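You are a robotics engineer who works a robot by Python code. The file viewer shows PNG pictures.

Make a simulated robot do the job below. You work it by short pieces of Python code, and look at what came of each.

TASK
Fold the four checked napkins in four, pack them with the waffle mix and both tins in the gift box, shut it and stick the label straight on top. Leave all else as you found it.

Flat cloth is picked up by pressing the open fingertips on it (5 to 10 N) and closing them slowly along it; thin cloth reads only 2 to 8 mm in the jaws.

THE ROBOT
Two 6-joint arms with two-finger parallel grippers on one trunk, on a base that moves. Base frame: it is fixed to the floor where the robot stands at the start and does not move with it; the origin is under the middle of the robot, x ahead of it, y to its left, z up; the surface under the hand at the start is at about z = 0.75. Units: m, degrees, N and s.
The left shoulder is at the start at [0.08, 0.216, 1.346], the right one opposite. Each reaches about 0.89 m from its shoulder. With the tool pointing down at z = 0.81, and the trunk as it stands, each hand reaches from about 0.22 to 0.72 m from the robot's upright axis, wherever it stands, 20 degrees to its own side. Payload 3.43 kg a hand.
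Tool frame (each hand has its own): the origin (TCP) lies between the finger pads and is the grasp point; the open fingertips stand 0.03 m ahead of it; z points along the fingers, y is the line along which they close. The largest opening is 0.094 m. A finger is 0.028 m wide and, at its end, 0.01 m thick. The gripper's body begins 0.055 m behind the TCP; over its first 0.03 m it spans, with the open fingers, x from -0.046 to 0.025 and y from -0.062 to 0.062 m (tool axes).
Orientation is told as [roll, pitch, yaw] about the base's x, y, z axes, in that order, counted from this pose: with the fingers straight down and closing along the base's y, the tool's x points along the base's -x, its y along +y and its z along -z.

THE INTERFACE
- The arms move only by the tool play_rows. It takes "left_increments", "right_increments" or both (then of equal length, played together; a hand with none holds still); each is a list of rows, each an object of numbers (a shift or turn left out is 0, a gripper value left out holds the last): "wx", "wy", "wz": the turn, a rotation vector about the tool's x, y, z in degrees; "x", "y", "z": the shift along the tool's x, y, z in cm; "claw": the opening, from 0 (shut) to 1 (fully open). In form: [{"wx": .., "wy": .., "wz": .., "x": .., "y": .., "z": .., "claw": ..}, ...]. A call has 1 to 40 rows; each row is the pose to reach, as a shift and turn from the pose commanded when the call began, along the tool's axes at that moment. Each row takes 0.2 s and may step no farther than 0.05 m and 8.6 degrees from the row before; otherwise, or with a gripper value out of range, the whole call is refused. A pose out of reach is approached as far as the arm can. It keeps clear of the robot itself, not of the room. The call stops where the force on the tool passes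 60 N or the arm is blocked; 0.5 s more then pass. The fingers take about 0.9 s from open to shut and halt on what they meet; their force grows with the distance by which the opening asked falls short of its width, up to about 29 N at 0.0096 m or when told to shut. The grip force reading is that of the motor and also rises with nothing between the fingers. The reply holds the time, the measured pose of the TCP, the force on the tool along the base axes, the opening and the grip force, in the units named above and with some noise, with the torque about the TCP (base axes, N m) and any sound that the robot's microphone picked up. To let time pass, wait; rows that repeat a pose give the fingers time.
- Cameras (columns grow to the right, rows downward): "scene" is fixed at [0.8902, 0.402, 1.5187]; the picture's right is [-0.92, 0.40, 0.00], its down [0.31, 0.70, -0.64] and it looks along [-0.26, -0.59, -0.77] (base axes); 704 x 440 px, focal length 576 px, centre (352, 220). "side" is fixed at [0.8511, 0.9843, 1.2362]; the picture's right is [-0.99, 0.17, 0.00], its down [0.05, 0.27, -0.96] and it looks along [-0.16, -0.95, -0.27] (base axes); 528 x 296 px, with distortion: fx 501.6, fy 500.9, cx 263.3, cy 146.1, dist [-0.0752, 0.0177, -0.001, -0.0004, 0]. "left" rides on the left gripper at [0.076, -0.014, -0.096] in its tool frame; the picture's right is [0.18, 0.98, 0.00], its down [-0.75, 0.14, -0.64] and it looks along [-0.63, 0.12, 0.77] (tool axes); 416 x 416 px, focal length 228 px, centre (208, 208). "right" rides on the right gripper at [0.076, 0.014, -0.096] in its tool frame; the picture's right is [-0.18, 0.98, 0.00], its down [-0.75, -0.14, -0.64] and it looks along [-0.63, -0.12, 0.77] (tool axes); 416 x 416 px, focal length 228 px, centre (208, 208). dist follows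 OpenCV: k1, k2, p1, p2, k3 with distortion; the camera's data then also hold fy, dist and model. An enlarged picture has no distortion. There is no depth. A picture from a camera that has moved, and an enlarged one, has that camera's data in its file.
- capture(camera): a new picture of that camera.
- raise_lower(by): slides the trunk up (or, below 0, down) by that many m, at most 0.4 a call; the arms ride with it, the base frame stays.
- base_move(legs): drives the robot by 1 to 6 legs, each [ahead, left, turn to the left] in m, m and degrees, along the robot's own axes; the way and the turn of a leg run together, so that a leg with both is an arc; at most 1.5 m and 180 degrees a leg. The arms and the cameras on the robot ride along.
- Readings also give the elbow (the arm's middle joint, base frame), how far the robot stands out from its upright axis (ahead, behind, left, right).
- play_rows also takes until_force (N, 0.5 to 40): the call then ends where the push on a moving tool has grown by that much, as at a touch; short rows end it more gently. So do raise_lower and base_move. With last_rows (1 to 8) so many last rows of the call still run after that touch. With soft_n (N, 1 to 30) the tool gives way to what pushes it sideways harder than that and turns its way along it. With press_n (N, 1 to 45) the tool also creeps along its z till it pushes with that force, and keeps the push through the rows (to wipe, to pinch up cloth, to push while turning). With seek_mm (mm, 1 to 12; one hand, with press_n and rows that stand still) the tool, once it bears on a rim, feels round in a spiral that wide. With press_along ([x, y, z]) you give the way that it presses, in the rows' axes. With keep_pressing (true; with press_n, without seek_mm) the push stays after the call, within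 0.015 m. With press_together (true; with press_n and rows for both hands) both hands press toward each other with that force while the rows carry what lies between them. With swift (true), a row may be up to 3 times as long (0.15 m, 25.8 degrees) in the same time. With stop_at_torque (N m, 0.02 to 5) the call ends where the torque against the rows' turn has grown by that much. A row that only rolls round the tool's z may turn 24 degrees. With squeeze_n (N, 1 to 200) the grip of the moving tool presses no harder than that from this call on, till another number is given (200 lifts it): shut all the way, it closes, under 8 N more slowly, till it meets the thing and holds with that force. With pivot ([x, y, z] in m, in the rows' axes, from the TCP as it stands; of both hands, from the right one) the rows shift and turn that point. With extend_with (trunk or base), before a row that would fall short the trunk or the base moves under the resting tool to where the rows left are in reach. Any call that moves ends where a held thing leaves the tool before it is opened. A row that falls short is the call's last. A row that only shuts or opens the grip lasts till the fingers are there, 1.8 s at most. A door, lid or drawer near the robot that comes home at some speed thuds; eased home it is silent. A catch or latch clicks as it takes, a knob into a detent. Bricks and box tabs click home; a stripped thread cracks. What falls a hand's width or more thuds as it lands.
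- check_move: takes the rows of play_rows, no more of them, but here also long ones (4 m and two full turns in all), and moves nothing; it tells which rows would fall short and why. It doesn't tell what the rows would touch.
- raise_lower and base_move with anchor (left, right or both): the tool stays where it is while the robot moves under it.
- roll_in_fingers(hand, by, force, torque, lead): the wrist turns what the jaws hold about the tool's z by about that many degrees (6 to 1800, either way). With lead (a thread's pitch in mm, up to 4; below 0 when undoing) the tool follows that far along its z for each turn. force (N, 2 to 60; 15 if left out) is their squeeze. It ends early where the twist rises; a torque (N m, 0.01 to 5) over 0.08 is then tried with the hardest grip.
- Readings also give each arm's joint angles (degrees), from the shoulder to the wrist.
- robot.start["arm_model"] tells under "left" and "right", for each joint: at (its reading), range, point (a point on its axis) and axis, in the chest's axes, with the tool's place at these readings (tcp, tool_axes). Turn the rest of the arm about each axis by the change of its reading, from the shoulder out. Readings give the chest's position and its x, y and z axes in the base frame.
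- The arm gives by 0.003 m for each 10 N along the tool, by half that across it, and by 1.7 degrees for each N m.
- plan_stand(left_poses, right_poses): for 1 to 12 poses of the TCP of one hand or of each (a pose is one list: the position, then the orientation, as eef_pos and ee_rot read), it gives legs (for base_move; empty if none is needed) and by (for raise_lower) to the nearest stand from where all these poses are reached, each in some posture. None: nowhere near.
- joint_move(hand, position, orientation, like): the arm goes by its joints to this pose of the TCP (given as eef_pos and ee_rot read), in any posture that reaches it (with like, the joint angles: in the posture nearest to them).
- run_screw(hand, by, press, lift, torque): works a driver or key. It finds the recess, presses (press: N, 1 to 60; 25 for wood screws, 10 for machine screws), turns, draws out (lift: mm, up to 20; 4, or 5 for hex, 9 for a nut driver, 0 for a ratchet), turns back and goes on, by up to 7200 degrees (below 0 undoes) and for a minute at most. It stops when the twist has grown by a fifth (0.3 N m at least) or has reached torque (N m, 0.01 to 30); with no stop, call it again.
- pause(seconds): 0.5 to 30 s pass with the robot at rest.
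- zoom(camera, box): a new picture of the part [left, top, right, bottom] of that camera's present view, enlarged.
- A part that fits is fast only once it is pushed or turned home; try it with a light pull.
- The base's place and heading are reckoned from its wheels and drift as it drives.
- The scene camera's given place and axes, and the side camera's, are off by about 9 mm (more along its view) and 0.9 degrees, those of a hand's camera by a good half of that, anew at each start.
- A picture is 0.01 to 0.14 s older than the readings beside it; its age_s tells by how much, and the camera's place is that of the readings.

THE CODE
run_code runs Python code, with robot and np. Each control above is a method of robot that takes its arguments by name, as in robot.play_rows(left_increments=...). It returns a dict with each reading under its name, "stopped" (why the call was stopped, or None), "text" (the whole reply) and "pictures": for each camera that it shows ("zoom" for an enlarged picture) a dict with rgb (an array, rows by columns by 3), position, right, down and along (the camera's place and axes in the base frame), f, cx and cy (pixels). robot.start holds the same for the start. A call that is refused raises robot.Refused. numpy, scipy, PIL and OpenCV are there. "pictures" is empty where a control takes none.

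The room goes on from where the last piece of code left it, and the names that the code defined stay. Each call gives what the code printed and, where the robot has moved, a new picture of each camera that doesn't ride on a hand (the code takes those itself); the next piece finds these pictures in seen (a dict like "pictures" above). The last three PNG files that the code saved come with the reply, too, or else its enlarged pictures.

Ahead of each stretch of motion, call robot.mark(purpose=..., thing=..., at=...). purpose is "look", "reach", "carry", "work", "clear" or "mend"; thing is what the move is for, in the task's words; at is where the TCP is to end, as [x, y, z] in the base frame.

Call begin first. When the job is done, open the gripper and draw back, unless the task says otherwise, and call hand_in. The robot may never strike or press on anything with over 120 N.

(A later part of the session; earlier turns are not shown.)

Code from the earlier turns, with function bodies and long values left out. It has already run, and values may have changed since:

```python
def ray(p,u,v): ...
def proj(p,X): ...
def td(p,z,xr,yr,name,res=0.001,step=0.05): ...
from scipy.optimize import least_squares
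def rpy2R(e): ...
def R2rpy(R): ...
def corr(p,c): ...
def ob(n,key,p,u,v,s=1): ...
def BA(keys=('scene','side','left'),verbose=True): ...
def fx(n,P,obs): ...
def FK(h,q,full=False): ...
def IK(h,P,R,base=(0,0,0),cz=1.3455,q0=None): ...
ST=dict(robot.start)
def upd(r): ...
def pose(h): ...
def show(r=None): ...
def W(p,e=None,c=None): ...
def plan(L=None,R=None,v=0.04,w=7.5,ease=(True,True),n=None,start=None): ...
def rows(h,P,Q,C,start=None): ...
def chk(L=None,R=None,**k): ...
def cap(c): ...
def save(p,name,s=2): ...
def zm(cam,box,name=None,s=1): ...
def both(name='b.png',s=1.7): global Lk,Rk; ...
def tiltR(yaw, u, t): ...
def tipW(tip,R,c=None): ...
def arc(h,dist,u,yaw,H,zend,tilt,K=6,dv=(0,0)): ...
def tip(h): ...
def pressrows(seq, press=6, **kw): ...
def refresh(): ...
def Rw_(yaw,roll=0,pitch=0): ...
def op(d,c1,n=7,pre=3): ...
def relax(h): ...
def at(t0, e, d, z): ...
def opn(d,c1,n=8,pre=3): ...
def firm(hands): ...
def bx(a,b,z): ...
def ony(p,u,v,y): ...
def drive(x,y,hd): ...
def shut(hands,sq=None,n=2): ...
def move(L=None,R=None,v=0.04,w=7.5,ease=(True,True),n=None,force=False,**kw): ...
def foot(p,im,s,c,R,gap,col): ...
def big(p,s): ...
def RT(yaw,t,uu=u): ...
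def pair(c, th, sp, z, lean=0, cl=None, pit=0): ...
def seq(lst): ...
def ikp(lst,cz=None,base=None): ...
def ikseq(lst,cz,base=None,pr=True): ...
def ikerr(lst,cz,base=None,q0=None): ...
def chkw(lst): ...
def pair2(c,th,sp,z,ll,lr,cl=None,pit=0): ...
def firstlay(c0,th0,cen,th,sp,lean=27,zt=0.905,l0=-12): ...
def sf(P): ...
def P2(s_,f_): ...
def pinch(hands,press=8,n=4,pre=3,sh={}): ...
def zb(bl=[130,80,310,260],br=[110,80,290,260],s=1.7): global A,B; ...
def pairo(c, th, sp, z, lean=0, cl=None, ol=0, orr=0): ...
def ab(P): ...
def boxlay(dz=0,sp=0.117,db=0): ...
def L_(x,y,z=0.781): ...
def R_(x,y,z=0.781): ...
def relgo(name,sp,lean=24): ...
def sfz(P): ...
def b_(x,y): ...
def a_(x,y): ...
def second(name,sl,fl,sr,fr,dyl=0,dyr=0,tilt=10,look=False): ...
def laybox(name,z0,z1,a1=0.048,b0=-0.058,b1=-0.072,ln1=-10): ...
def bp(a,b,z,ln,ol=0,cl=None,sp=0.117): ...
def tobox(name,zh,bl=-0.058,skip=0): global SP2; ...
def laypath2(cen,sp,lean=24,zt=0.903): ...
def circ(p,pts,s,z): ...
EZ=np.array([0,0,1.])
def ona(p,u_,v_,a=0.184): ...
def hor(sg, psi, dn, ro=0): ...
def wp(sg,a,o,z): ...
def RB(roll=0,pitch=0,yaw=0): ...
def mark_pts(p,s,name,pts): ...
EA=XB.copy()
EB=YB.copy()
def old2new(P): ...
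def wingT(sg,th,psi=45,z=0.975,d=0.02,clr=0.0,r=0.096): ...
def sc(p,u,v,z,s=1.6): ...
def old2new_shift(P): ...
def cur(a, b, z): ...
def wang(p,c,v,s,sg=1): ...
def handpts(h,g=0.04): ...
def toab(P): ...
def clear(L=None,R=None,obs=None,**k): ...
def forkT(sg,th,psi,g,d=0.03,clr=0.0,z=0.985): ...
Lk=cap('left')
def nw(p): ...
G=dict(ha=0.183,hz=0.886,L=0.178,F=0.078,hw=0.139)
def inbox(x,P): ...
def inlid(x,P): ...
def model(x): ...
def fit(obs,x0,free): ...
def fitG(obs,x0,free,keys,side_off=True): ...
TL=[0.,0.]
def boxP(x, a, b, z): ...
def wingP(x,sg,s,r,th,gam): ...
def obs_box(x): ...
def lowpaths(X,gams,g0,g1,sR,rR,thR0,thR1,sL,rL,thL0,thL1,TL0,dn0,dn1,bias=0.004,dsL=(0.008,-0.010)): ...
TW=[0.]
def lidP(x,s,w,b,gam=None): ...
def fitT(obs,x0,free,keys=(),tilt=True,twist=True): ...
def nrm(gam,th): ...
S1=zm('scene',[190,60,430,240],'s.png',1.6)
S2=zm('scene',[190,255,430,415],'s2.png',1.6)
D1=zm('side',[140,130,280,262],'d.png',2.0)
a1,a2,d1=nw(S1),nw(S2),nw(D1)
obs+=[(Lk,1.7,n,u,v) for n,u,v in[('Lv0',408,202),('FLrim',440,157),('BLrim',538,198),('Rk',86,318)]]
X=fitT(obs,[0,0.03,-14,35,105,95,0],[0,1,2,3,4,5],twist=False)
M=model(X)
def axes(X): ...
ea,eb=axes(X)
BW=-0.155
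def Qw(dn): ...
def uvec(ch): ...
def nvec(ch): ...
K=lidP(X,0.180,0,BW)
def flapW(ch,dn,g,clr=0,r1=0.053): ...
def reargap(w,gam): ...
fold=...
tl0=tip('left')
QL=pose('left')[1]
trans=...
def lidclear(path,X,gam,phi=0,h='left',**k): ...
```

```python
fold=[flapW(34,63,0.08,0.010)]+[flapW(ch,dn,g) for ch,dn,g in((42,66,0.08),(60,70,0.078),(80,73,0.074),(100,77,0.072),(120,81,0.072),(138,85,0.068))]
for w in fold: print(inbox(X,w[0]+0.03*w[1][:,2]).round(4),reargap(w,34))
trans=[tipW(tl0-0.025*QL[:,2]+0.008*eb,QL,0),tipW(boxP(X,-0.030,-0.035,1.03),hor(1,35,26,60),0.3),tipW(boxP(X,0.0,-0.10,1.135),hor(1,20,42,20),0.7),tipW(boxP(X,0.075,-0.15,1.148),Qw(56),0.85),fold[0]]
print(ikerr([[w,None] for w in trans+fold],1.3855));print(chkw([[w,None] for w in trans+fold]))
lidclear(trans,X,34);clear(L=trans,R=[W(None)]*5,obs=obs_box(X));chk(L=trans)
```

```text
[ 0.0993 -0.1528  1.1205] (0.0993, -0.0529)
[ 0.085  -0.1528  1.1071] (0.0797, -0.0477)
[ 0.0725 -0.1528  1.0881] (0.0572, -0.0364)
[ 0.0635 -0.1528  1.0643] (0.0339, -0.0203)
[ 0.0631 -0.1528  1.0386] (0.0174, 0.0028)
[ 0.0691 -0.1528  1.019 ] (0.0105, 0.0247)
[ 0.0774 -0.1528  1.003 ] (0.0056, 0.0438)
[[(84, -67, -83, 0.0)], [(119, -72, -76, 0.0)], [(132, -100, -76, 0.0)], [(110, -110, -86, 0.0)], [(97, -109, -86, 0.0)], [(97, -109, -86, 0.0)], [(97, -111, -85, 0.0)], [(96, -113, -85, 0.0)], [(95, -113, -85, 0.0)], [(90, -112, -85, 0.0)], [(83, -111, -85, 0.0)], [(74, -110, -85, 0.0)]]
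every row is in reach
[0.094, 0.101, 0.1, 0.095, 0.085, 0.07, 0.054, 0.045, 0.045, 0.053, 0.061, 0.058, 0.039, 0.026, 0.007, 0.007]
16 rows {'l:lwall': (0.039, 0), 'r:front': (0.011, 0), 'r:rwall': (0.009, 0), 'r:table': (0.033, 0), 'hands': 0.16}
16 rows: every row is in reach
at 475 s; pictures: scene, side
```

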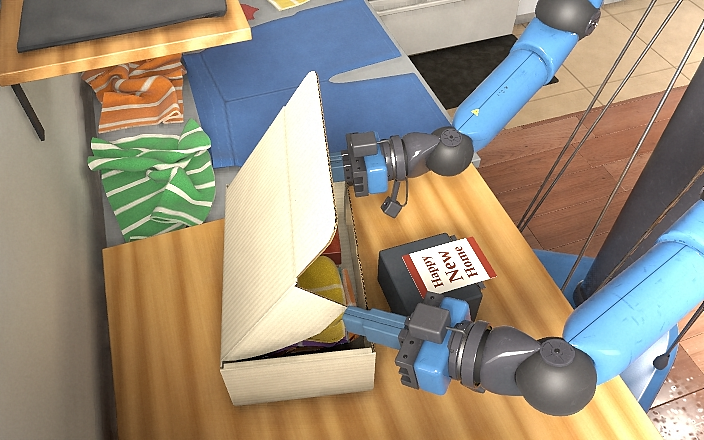

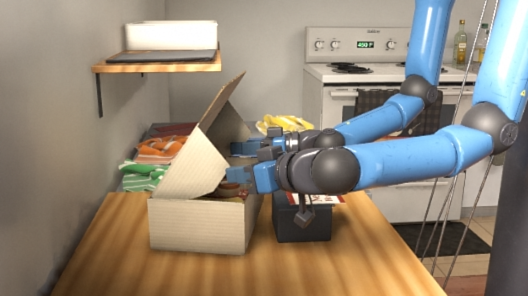

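```python
trans[0]=tipW(tl0-0.012*QL[:,2]+0.018*eb-0.004*ea,QL,0)
robot.mark(purpose='reach',thing='gift box: front flap of the lid',at=[float(x) for x in fold[0][0]])
r=move(L=trans,v=[0.012,0.04,0.04,0.035,0.02],squeeze_n=200)
print(inbox(X,tip('left')).round(4))
both('b.png')
Sb=zm('scene',[160,40,480,420],'s.png',1.6)
D1=zm('side',[130,50,300,262],'d.png',2.0)
```

```text
t 478.8 stopped: None base [0.125, -0.041, -4.7] chest 1.3855
  left [0.776, -0.0538, 1.1475] [26.8, -0.1, -107.2] F [-2.9, -2.6, -1.0] open 0.0799 gf 0.0
  right [0.6998, -0.1809, 0.9095] [52.5, -83.3, -68.8] F [-0.7, 0.2, 6.8] open 0.0067 gf 20.7
  > left joints allow a turn about the tool's z of: [80.0, -250.0]
[ 0.0998 -0.1536  1.1207]
at 479 s; pictures: scene, side, b.png, s.png, d.png
```

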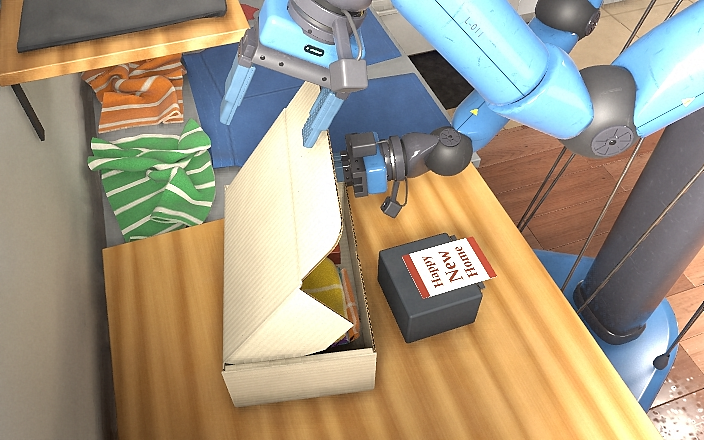

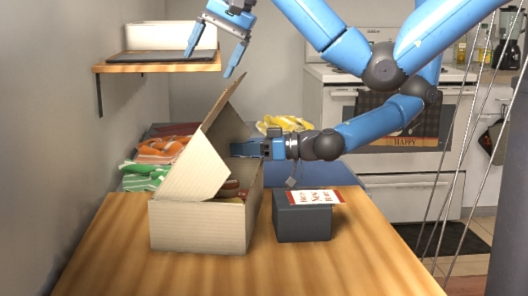

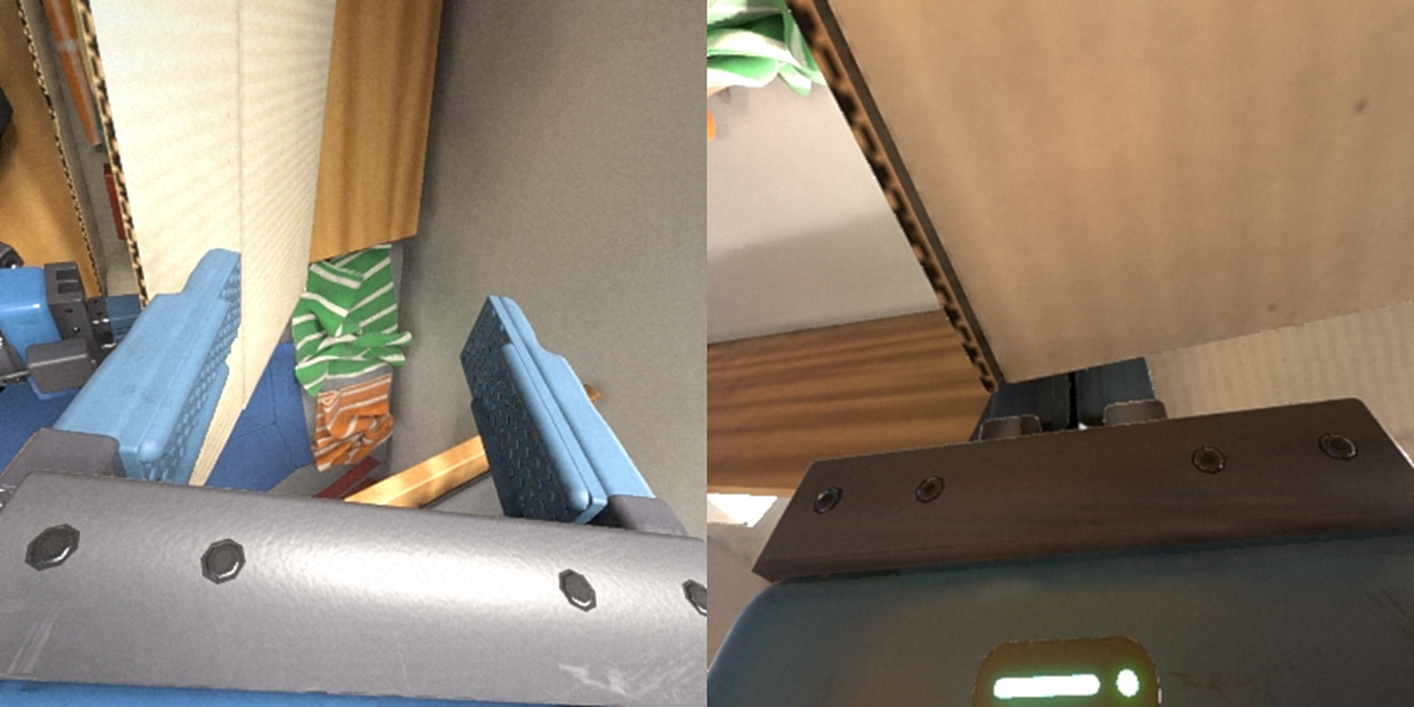

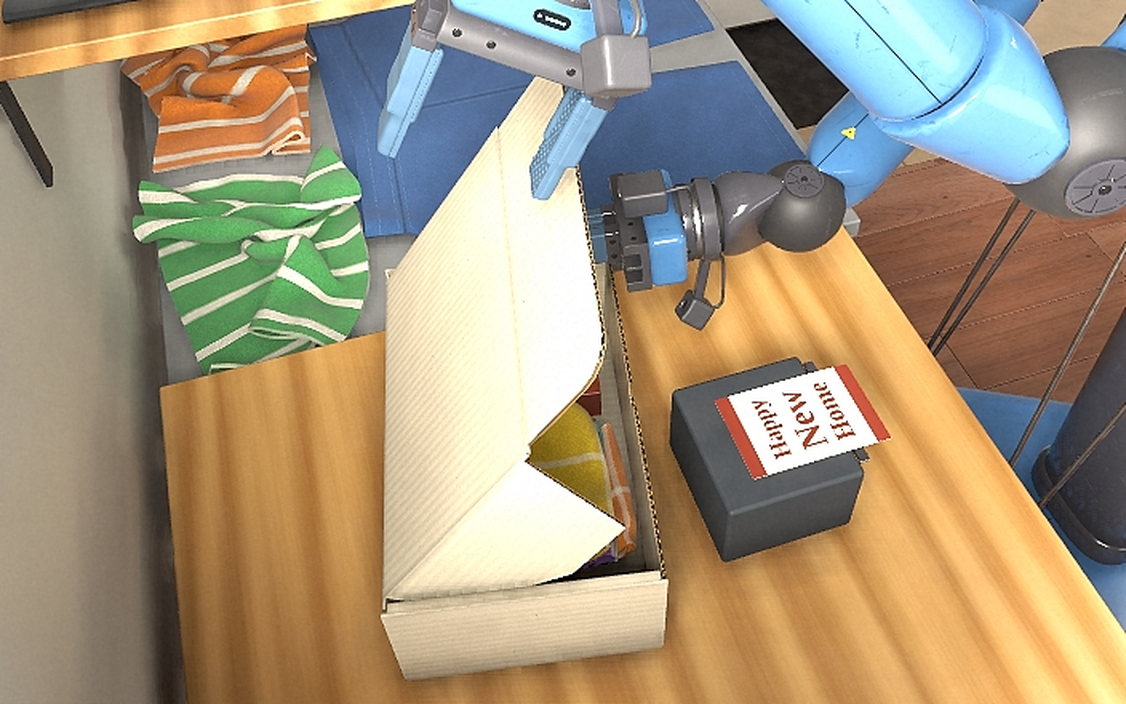

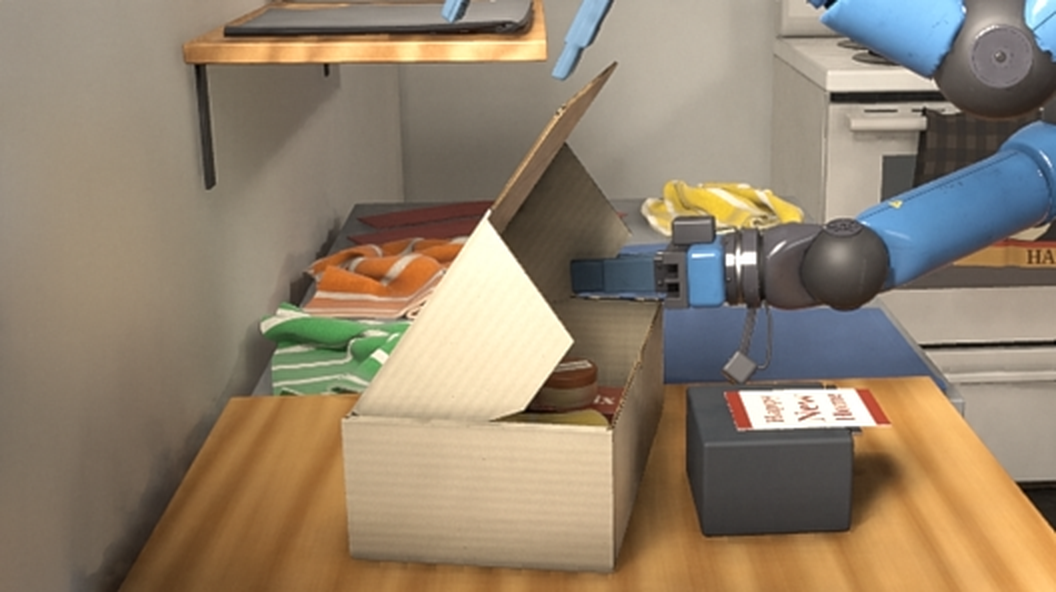

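```python
S1=zm('scene',[200,70,400,200],'s.png',1.6)
S2=zm('scene',[190,255,430,415],'s2.png',1.6)
A=zm('left',[0,0,260,260],'l.png',2)
```

```text
at 479 s; pictures: s.png, s2.png, l.png
```

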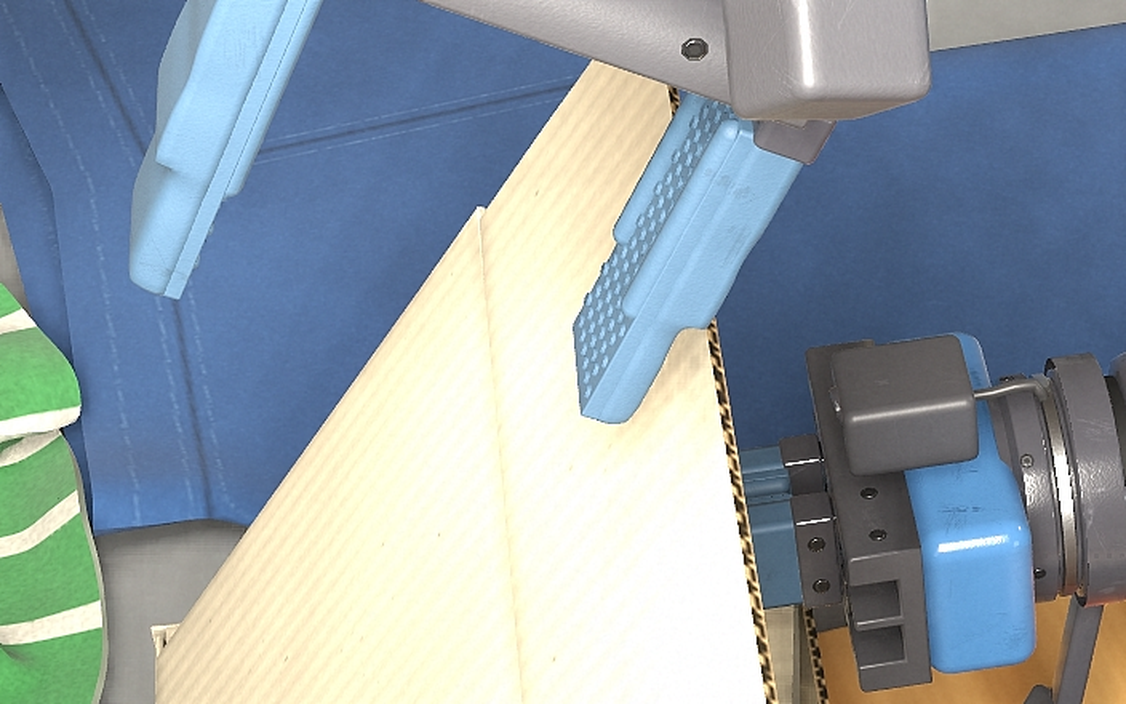

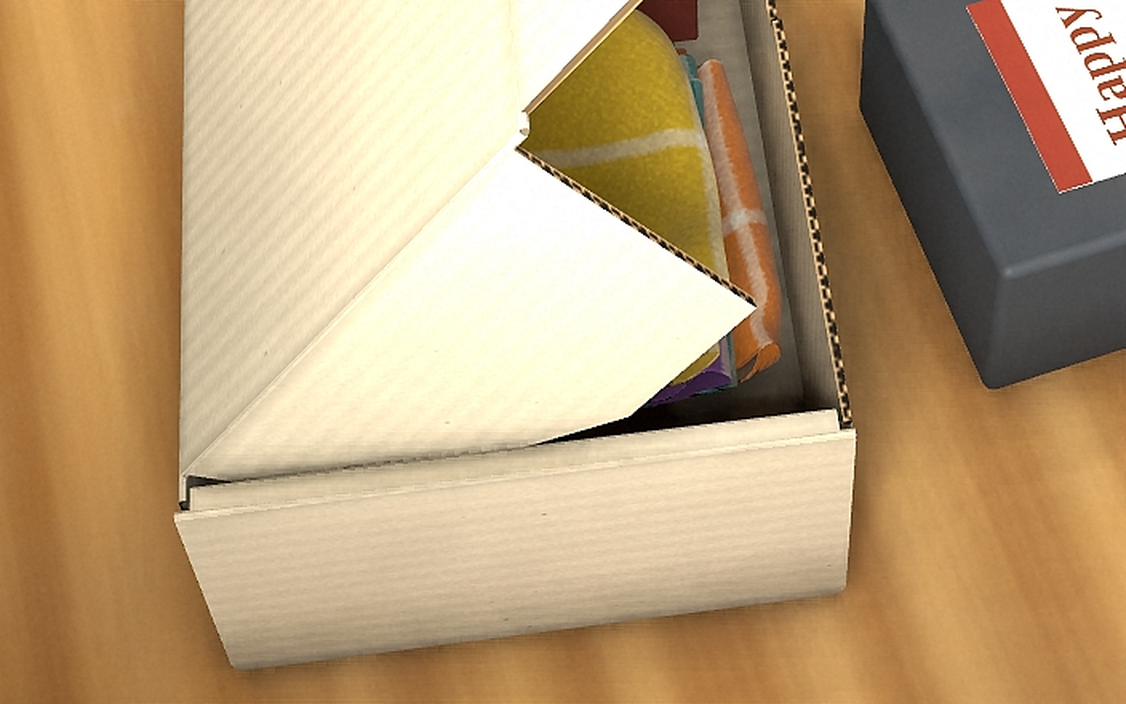

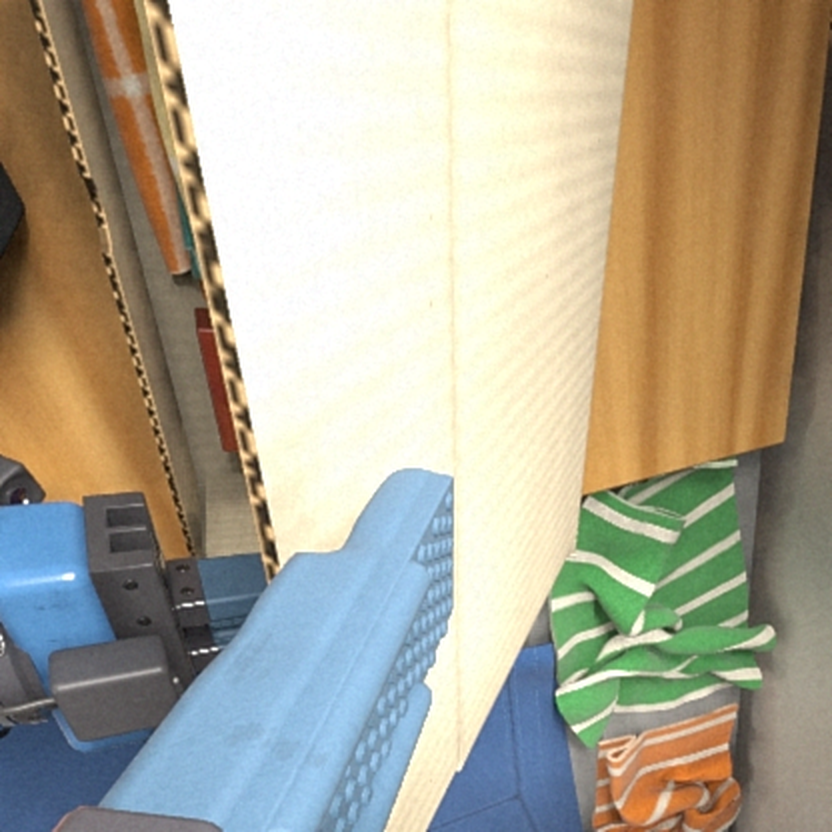

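```python
def fitL(obs,x0,free,keys=(),tilt=False):
    x=np.array(x0,float);nk=len(keys);TW[0]=0
    def f(v):
        x[free]=v[:len(free)]
        for k,val in zip(keys,v[len(free):]): G[k]=val
        TL[:]=v[-6:-4] if tilt else [0,0]
        M=model(x);out=[]
        for p,s,n,u,w in obs:
            off=v[-2:] if np.array(p['position'])[1]>0.9 else (v[-4:-2] if np.array(p['position'])[2]>1.45 else np.zeros(2))
            if isinstance(n,str): e=(proj(p,M[n])-np.array([u,w])/s)/p['f']*np.linalg.norm(M[n]-p['position'])*1000-off
            else:
                o,d=ray(p,u/s,w/s);A_,B_=M[n[0]],M[n[1]];nn=np.cross(B_-A_,d);nn/=np.linalg.norm(nn)
                e=np.array([(A_-o)@nn*1000-off[0]*(np.array(p['right'])@nn)-off[1]*(np.array(p['down'])@nn),0])
            out.append(e)
        return np.concatenate(out+[v[-6:-4]*100,v[-4:-2]*0.5,(v[-2:]-[-1,1.5])*0.5])
    v0=np.concatenate([x[free],[G[k] for k in keys],np.zeros(6)])
    r=least_squares(f,v0,x_scale=np.concatenate([np.array([.01,.01,3,5,5,5,5])[free],[.01]*nk,[.01,.01,3,3,3,3]]));res=f(r.x)[:-6].reshape(-1,2)
    print('fit',x.round(4).tolist(),{k:round(float(G[k]),4) for k in keys},'lift',np.round(TL,4),'scene/side off',r.x[-4:].round(1));print({str(o[2])+str(i):tuple(e.round(1).tolist()) for i,(o,e) in enumerate(zip(obs,res))});return x.copy()
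a1,a2,d1=nw(S1),nw(S2),nw(D1);KK=('Lk','Rk');FF=('Lf','Rf');FR_=('FLrim','FRrim')
obs=[(a1,1.6,n,u,v) for n,u,v in[('BRrim',151,626),('Rk',482,207),(KK,523,700),(FF,712,330),(FF,769,700)]]+[(a2,1.6,n,u,v) for n,u,v in[('BLfoot',233,667),('BLrim',174,516),('FLfoot',845,591),('FLrim',855,432),('Lc1',516,150),('Lv1',756,306),('Lv0',629,417),('Lk',523,115)]]+[(d1,2,n,u,v) for n,u,v in[('BLfoot',350,556),('FLfoot',613,571),('FLrim',613,431),('BLrim',343,421),('Lv1',574,341),('Lk',489,210),('Rv1',629,232),('Rk',566,142),(FF,617,62),(FF,562,106)]]
obs+=[(A,2,n,u,v) for n,u,v in[('Rk',459,770),(KK,449,5),(KK,454,400),(FF,156,5),(FF,268,570),(FR_,36,5),(FR_,190,555)]]
X=fitL(obs,list(X[:3])+[35,88,95,0],[0,1,2,3,4,5],['L','F'])
M=model(X);print({k:inbox(X,v).round(4) for k,v in M.items() if k in('Lk','Rk','Lf','Rf')});print(inbox(X,tip('left')).round(4),inbox(X,tip('right')).round(4))
```

```text
fit [0.0077, 0.0258, -11.6257, 35.8023, 88.2297, 76.6161, 0.0] {'L': 0.1785, 'F': 0.0792} lift [0 0] scene/side off [-1.7 -2.4 -0.6 -0.8]
{'BRrim0': (0.5, 2.5), 'Rk1': (-0.4, 2.5), "('Lk', 'Rk')2": (-0.5, 0.0), "('Lf', 'Rf')3": (-0.2, 0.0), "('Lf', 'Rf')4": (-0.7, 0.0), 'BLfoot5': (1.0, -0.5), 'BLrim6': (0.5, -2.0), 'FLfoot7': (-0.3, -1.3), 'FLrim8': (-0.1, -2.0), 'Lc19': (-2.3, -1.5), 'Lv110': (-0.3, 0.2), 'Lv011': (-0.5, -1.2), 'Lk12': (0.0, 2.8), 'BLfoot13': (0.9, 2.5), 'FLfoot14': (0.1, 1.6), 'FLrim15': (-1.1, -0.5), 'BLrim16': (-0.8, -1.4), 'Lv117': (-1.1, 2.4), 'Lk18': (-0.1, -0.1), 'Rv119': (1.6, -0.2), 'Rk20': (-0.2, -5.7), "('Lf', 'Rf')21": (0.2, 0.0), "('Lf', 'Rf')22": (-1.3, 0.0), 'Rk23': (0.4, -1.8), "('Lk', 'Rk')24": (-0.4, 0.0), "('Lk', 'Rk')25": (-0.1, 0.0), "('Lf', 'Rf')26": (-0.1, 0.0), "('Lf', 'Rf')27": (0.7, 0.0), "('FLrim', 'FRrim')28": (-1.1, 0.0), "('FLrim', 'FRrim')29":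 (0.3, 0.0)}
{'Lk': array([ 0.0806, -0.011 ,  1.0308]), 'Lf': array([ 0.0342, -0.023 ,  1.095 ]), 'Rk': array([ 0.0806, -0.291 ,  1.0308]), 'Rf': array([ 0.0342, -0.279 ,  1.095 ])}
[ 0.0982 -0.151   1.1207] [ 0.0769 -0.294   0.9074]
at 479 s; pictures: none, as the robot has not moved
```

```python
ea,eb=axes(X);BW=-0.151;K=boxP(X,0.0806,BW,1.032);GAM=35.8
fold=[flapW(ch,dn,g) for ch,dn,g in((42,66,0.08),(60,70,0.078),(80,73,0.074),(100,77,0.072),(120,81,0.071),(137,84,0.070))]
for w in fold: print(inbox(X,w[0]+0.03*w[1][:,2]).round(4),reargap(w,GAM))
robot.mark(purpose='work',thing='gift box: fold the front flap of the lid',at=[float(x) for x in fold[-1][0]])
r=move(L=fold,v=0.012)
print(inbox(X,tip('left')).round(4),inbox(X,tip('right')).round(4))
both('b.png')
Sb=zm('scene',[160,40,480,420],'s.png',1.6)
D1=zm('side',[130,70,300,262],'d.png',2.0)
```

```text
[ 0.0851 -0.151   1.101 ] (0.0812, -0.0451)
[ 0.0727 -0.151   1.082 ] (0.0583, -0.0346)
[ 0.0636 -0.151   1.0581] (0.0346, -0.0192)
[ 0.0632 -0.151   1.0324] (0.0173, 0.0034)
[ 0.0688 -0.151   1.0128] (0.0088, 0.0247)
[ 0.0778 -0.151   0.9983] (0.0064, 0.0431)
t 481.6 stopped: None base [0.1251, -0.041, -4.7] chest 1.3856
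  left [0.7656, -0.051, 1.0285] [5.4, 0.2, -106.0] F [-7.4, 0.3, 5.5] open 0.0706 gf 1.4
  right [0.701, -0.182, 0.9066] [46.9, -82.7, -63.2] F [4.1, 0.4, 3.1] open 0.0067 gf 20.9
  > left joints allow a turn about the tool's z of: [80.0, -250.0]
[ 0.0768 -0.1508  0.9986] [ 0.0783 -0.2947  0.904 ]
at 482 s; pictures: scene, side, b.png, s.png, d.png
```

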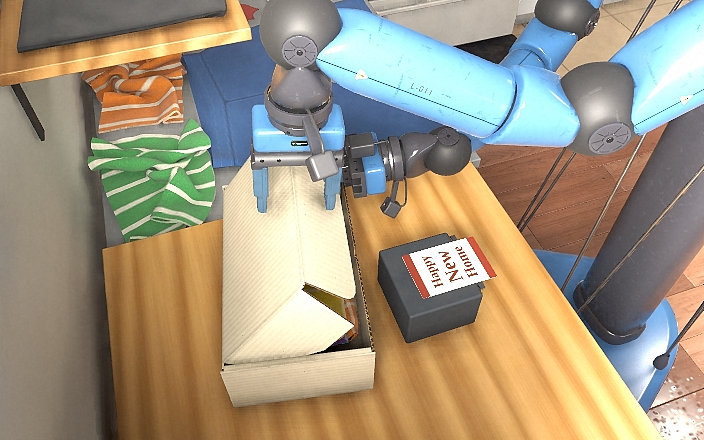

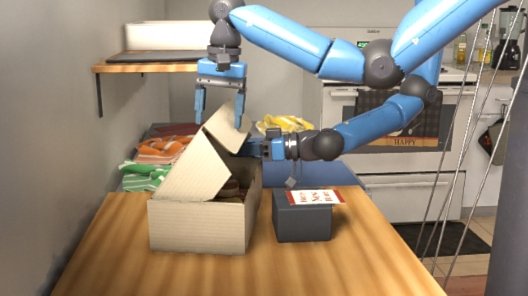

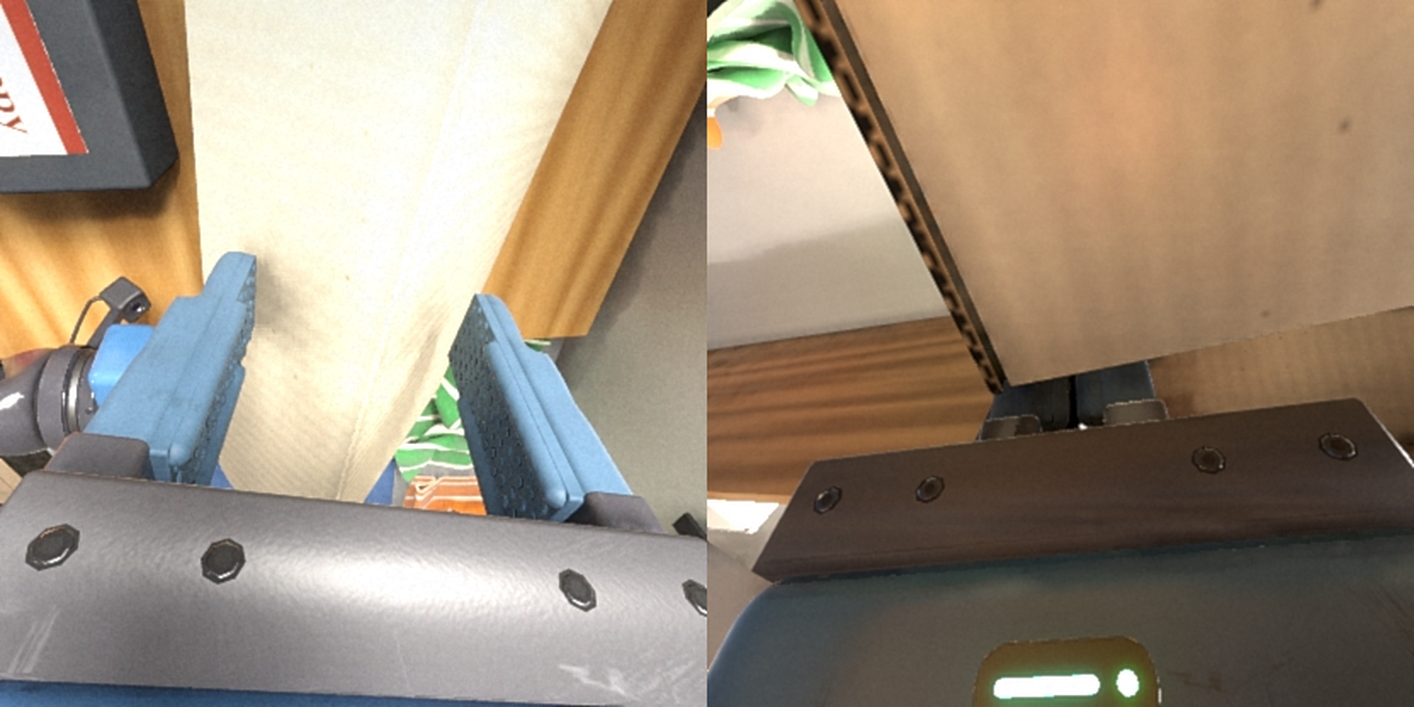

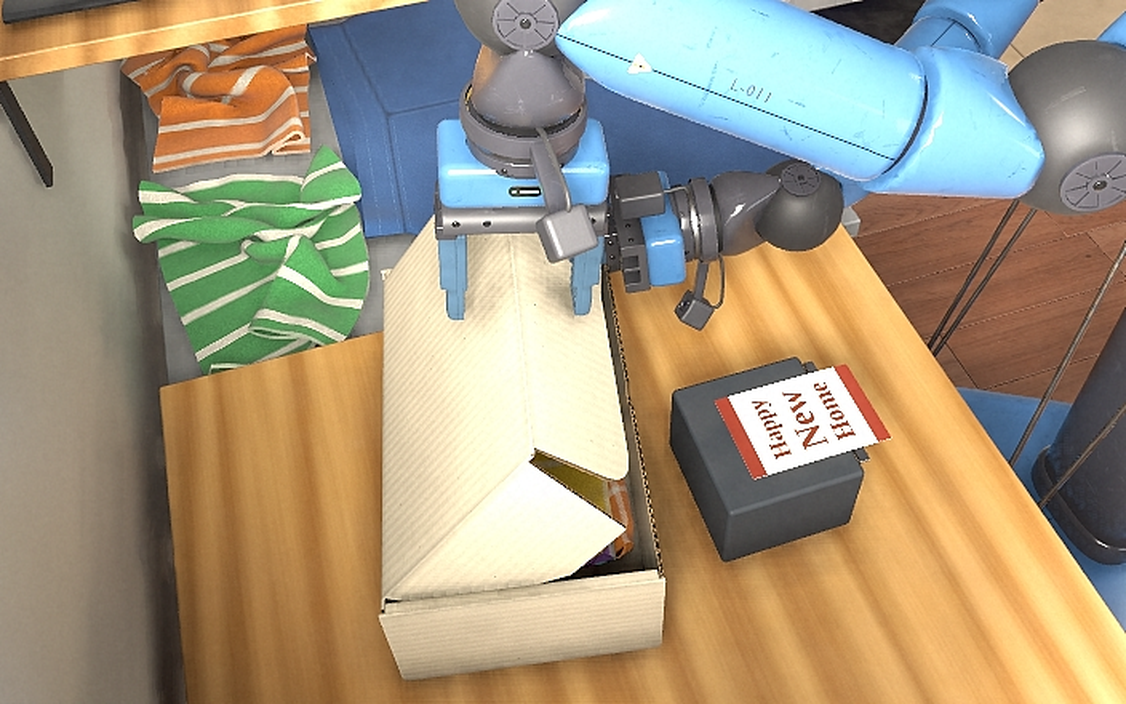

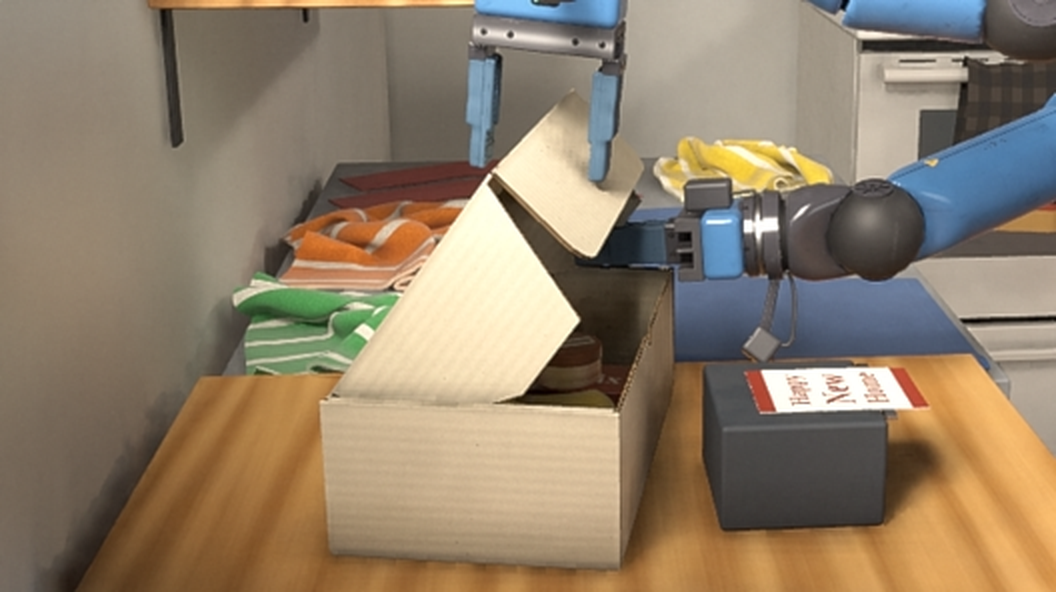

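```python
S2=zm('scene',[190,255,430,415],'s2.png',1.6)
D1=zm('side',[180,95,275,195],'d.png',2.0)
a2,d1=nw(S2),nw(D1)
```

```text
at 482 s; pictures: s2.png, d.png
```

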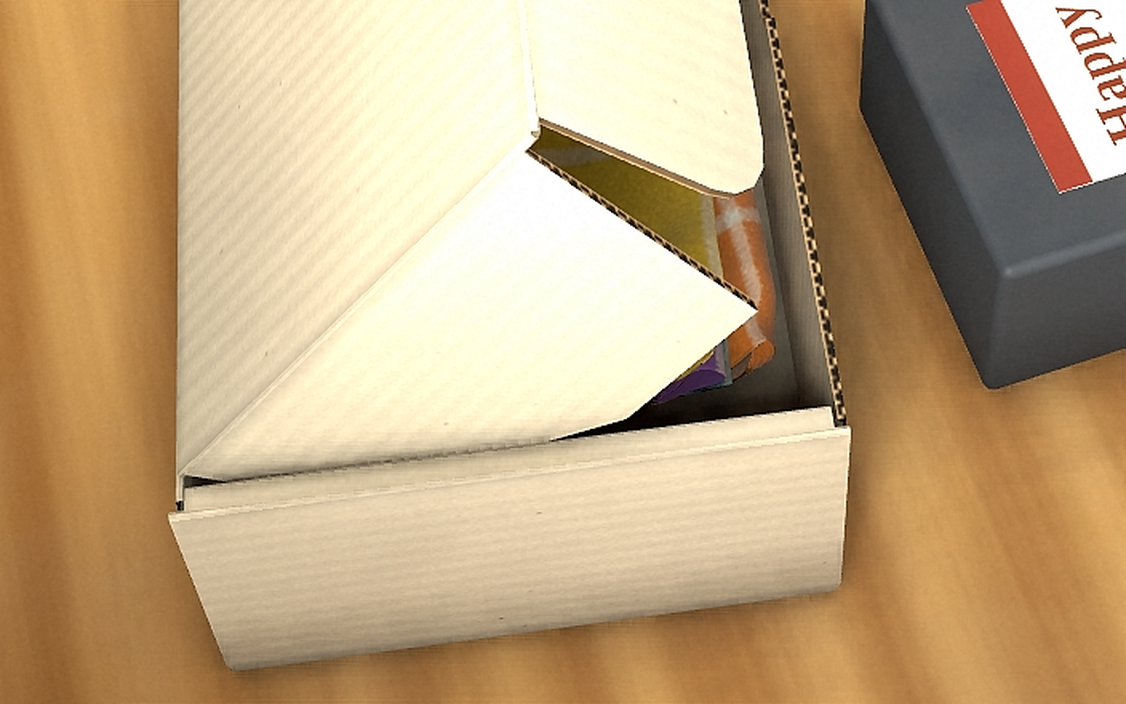

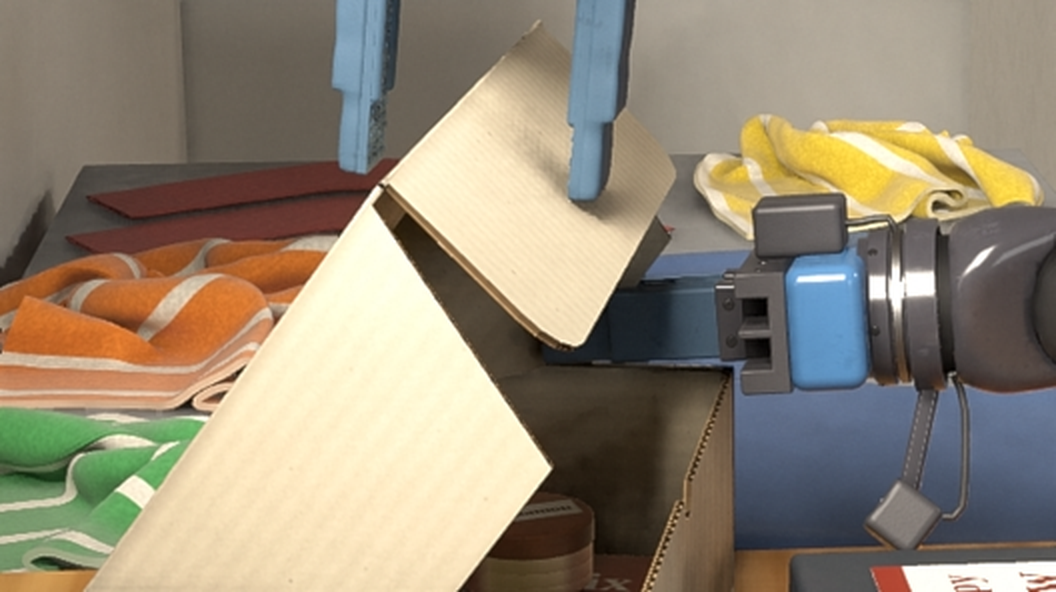

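```python
obs=[(a2,1.6,n,u,v) for n,u,v in[('BLfoot',229,668),('BLrim',169,516),('FLfoot',839,589),('FLrim',850,429),('Lc1',527,152),('Lv1',757,311),('Lv0',629,417),('Lk',537,125),(KK,521,5),(FF,741,5),(FF,763,165)]]+[(d1,2,n,u,v) for n,u,v in[('Lv1',551,467),('Lk',383,184),('Rk',538,22),(FF,590,335),(FF,672,180),(FR_,643,590),(FR_,728,375)]]
obs+=[(Lk,1.7,n,u,v) for n,u,v in[(KK,466,5),(KK,340,495),(FF,186,5),(FF,203,270)]]
X=fitL(obs,list(X[:3])+[37,88,95,96],[0,1,2,3,4,6],['F'])
def fingers(X):
    p,Q=pose('left');g=ST['left_opening'];t=p+0.03*Q[:,2];Kk=lidP(X,G['L'],0,-0.151);out=[]
    for nm,P,ch,sg in(('front',t-g/2*Q[:,1],X[3]+X[6],1),('rear',t+g/2*Q[:,1],X[3],-1)):
        out.append((nm,'r %.4f'%(sg*(P-Kk)@uvec(ch)),'off %.4f'%((P-Kk)@nvec(ch))))
    print(out,'K',inbox(X,Kk).round(4),'flap tip',inbox(X,model(X)['Lf']).round(4))
ea,eb=axes(X);fingers(X)
for ph in(102,105,108,111,114): print(ph,round(0.185-np.sqrt(G['L']**2+G['F']**2+2*G['L']*G['F']*np.cos(np.radians(ph))),4))
```

```text
fit [0.0093, 0.0284, -11.1636, 37.7134, 89.1959, 95.0, 97.4435] {'F': 0.0809} lift [0 0] scene/side off [ 0.1 -0.4 -0.1  2.8]
{'BLfoot0': (0.8, 0.8), 'BLrim1': (0.4, -0.6), 'FLfoot2': (0.4, -0.6), 'FLrim3': (0.1, -1.2), 'Lc14': (-1.5, -0.3), 'Lv15': (-0.3, 0.0), 'Lv06': (-1.7, -0.3), 'Lk7': (0.4, 2.1), "('Lk', 'Rk')8": (-0.9, 0.0), "('Lf', 'Rf')9": (0.5, 0.0), "('Lf', 'Rf')10": (-1.1, 0.0), 'Lv111': (0.1, 1.5), 'Lk12': (-0.5, -1.0), 'Rk13': (-0.3, -0.5), "('Lf', 'Rf')14": (0.7, 0.0), "('Lf', 'Rf')15": (-0.6, 0.0), "('FLrim', 'FRrim')16": (-1.3, 0.0), "('FLrim', 'FRrim')17": (0.2, 0.0), "('Lk', 'Rk')18": (1.3, 0.0), "('Lk', 'Rk')19": (-1.4, 0.0), "('Lf', 'Rf')20": (-0.0, 0.0), "('Lf', 'Rf')21": (0.5, 0.0)}
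[('front', 'r 0.0474', 'off 0.0024'), ('rear', 'r 0.0415', 'off 0.0123')] K [ 0.0758 -0.151   1.0272] flap tip [ 0.0187 -0.023   0.9699]
102 0.005
105 0.0091
108 0.0133
111 0.0175
114 0.0217
at 482 s; pictures: none, as the robot has not moved
```

```python
K=lidP(X,G['L'],0,-0.151);GAM=X[3]
def wedgeW(K,gam,phi,dn,r1,sq=0.003):
    Q=Qw(dn);y=Q[:,1];Pf=K+r1*uvec(gam+phi)+0.002*nvec(gam+phi)
    g=(0.002-(Pf-K)@nvec(gam))/(y@nvec(gam))
    return tipW(Pf+g/2*y,Q,(g-sq)/0.094),g
w1,g1=wedgeW(K,GAM,108,86,0.049);print(g1,inbox(X,w1[0]+0.03*w1[1][:,2]).round(4),inbox(X,tip('left')).round(4))
robot.mark(purpose='work',thing='gift box: fold the front flap of the lid',at=[float(x) for x in w1[0]])
r=move(L=[w1],n=4,hold=1)
S2=zm('scene',[190,255,430,415],'s2.png',1.6)
D1=zm('side',[180,95,275,195],'d.png',2.0);Lk=cap('left');save(Lk,'l.png',1.7)
a2,d1=nw(S2),nw(D1)
```

```text
0.05917091904718752 [ 0.0761 -0.151   0.9899] [ 0.0758 -0.1536  0.9986]
t 482.7 stopped: None base [0.125, -0.041, -4.7] chest 1.3856
  left [0.7678, -0.0501, 1.0221] [4.5, -0.1, -106.0] F [-7.0, -3.6, 6.5] open 0.0566 gf 2.3
  right [0.7014, -0.182, 0.9066] [46.5, -82.9, -62.9] F [5.5, 1.8, 2.8] open 0.0067 gf 20.5
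  > left joints allow a turn about the tool's z of: [80.0, -250.0]
at 483 s; pictures: scene, side, s2.png, d.png, l.png
```

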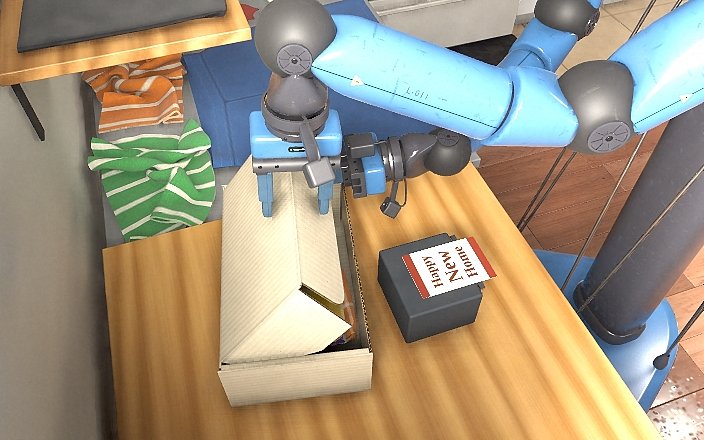

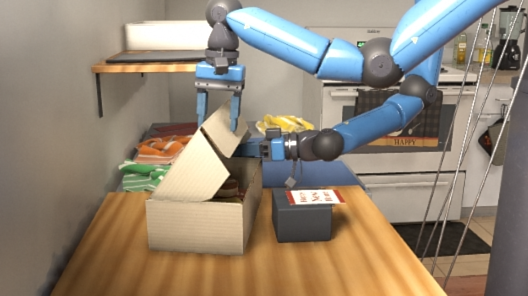

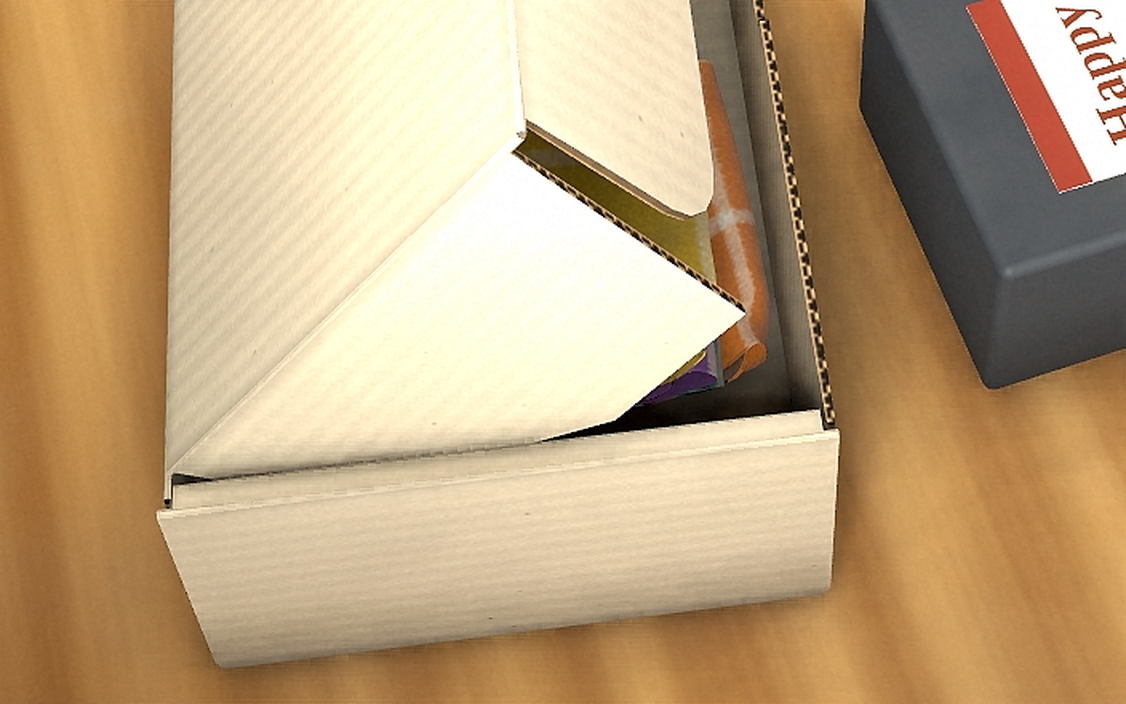

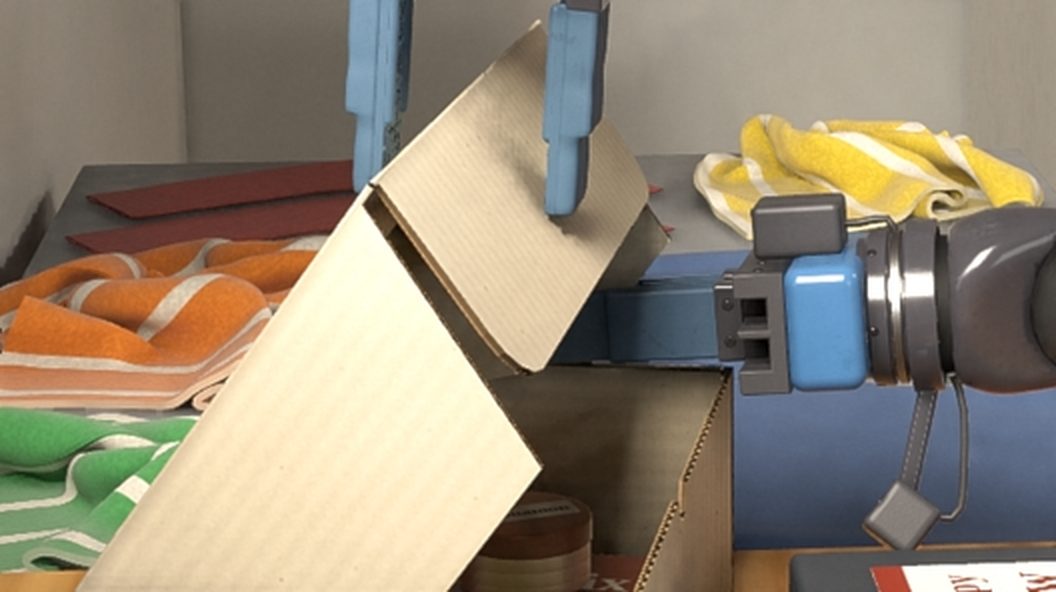

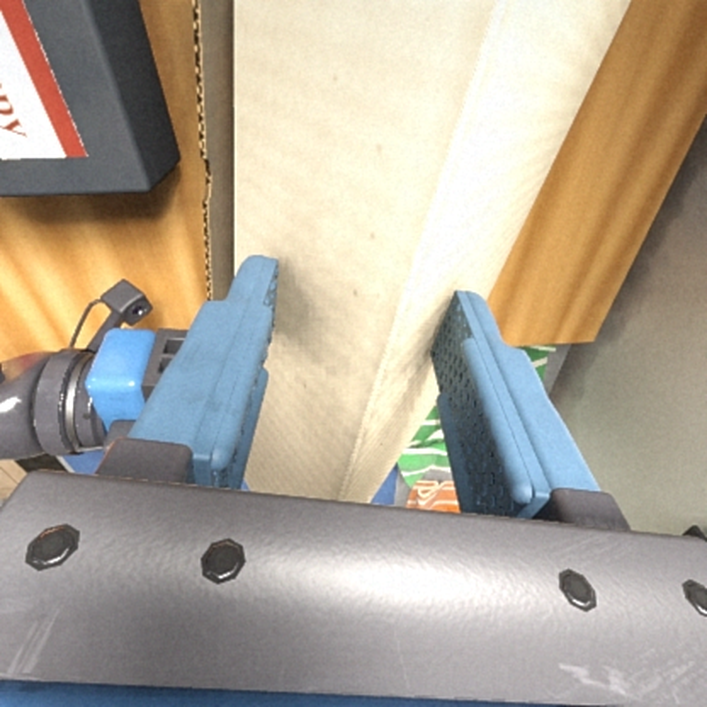

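```python
obs=[(a2,1.6,n,u,v) for n,u,v in[('BLfoot',218,666),('BLrim',157,514),('FLfoot',829,591),('FLrim',839,431),('Lc1',513,153),('Lv1',745,313),('Lv0',617,419),('Lk',524,128),(KK,511,5),(FF,690,5),(FF,713,185),(FR_,760,5)]]+[(d1,2,n,u,v) for n,u,v in[('Lv1',542,467),('Lk',373,184),('Rk',537,22),(FF,548,362),(FF,648,200),(FR_,636,590),(FR_,726,375)]]
obs+=[(Lk,1.7,n,u,v) for n,u,v in[(KK,498,5),(KK,340,495),(FF,234,5),(FF,235,260),(FR_,196,5),(FR_,210,295)]]
X=fitL(obs,list(X[:3])+[37,88,95,108],[0,1,2,3,4,6],['F']);ea,eb=axes(X);fingers(X)
A=zm('left',[220,140,320,240],'l.png',1.7);S1=zm('scene',[240,175,345,240],'s.png',1.4)
```

```text
fit [0.0117, 0.0272, -11.6594, 37.8601, 89.3041, 95.0, 106.5587] {'F': 0.0809} lift [0 0] scene/side off [-0.3 -0.7 -0.8  2.8]
{'BLfoot0': (0.5, 0.8), 'BLrim1': (0.0, -0.7), 'FLfoot2': (-0.0, -0.3), 'FLrim3': (-0.3, -0.9), 'Lc14': (-1.3, -0.2), 'Lv15': (-0.5, 0.2), 'Lv06': (-1.9, -0.5), 'Lk7': (0.3, 1.8), "('Lk', 'Rk')8": (-0.6, 0.0), "('Lf', 'Rf')9": (-0.1, 0.0), "('Lf', 'Rf')10": (-1.0, 0.0), "('FLrim', 'FRrim')11": (-1.5, 0.0), 'Lv112': (-0.0, 1.6), 'Lk13': (-0.0, -1.0), 'Rk14': (-0.1, -0.3), "('Lf', 'Rf')15": (-0.0, 0.0), "('Lf', 'Rf')16": (0.2, 0.0), "('FLrim', 'FRrim')17": (-0.6, 0.0), "('FLrim', 'FRrim')18": (0.2, 0.0), "('Lk', 'Rk')19": (-0.2, 0.0), "('Lk', 'Rk')20": (0.4, 0.0), "('Lf', 'Rf')21": (0.4, 0.0), "('Lf', 'Rf')22": (0.5, 0.0), "('FLrim', 'FRrim')23": (-0.9, 0.0), "('FLrim', 'FRrim')24": (-0.3, 0.0)}
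[('front', 'r 0.0470', 'off 0.0021'), ('rear', 'r 0.0425', 'off 0.0016')] K [ 0.0754 -0.151   1.0269] flap tip [ 0.0284 -0.023   0.9612]
at 483 s; pictures: l.png, s.png
```

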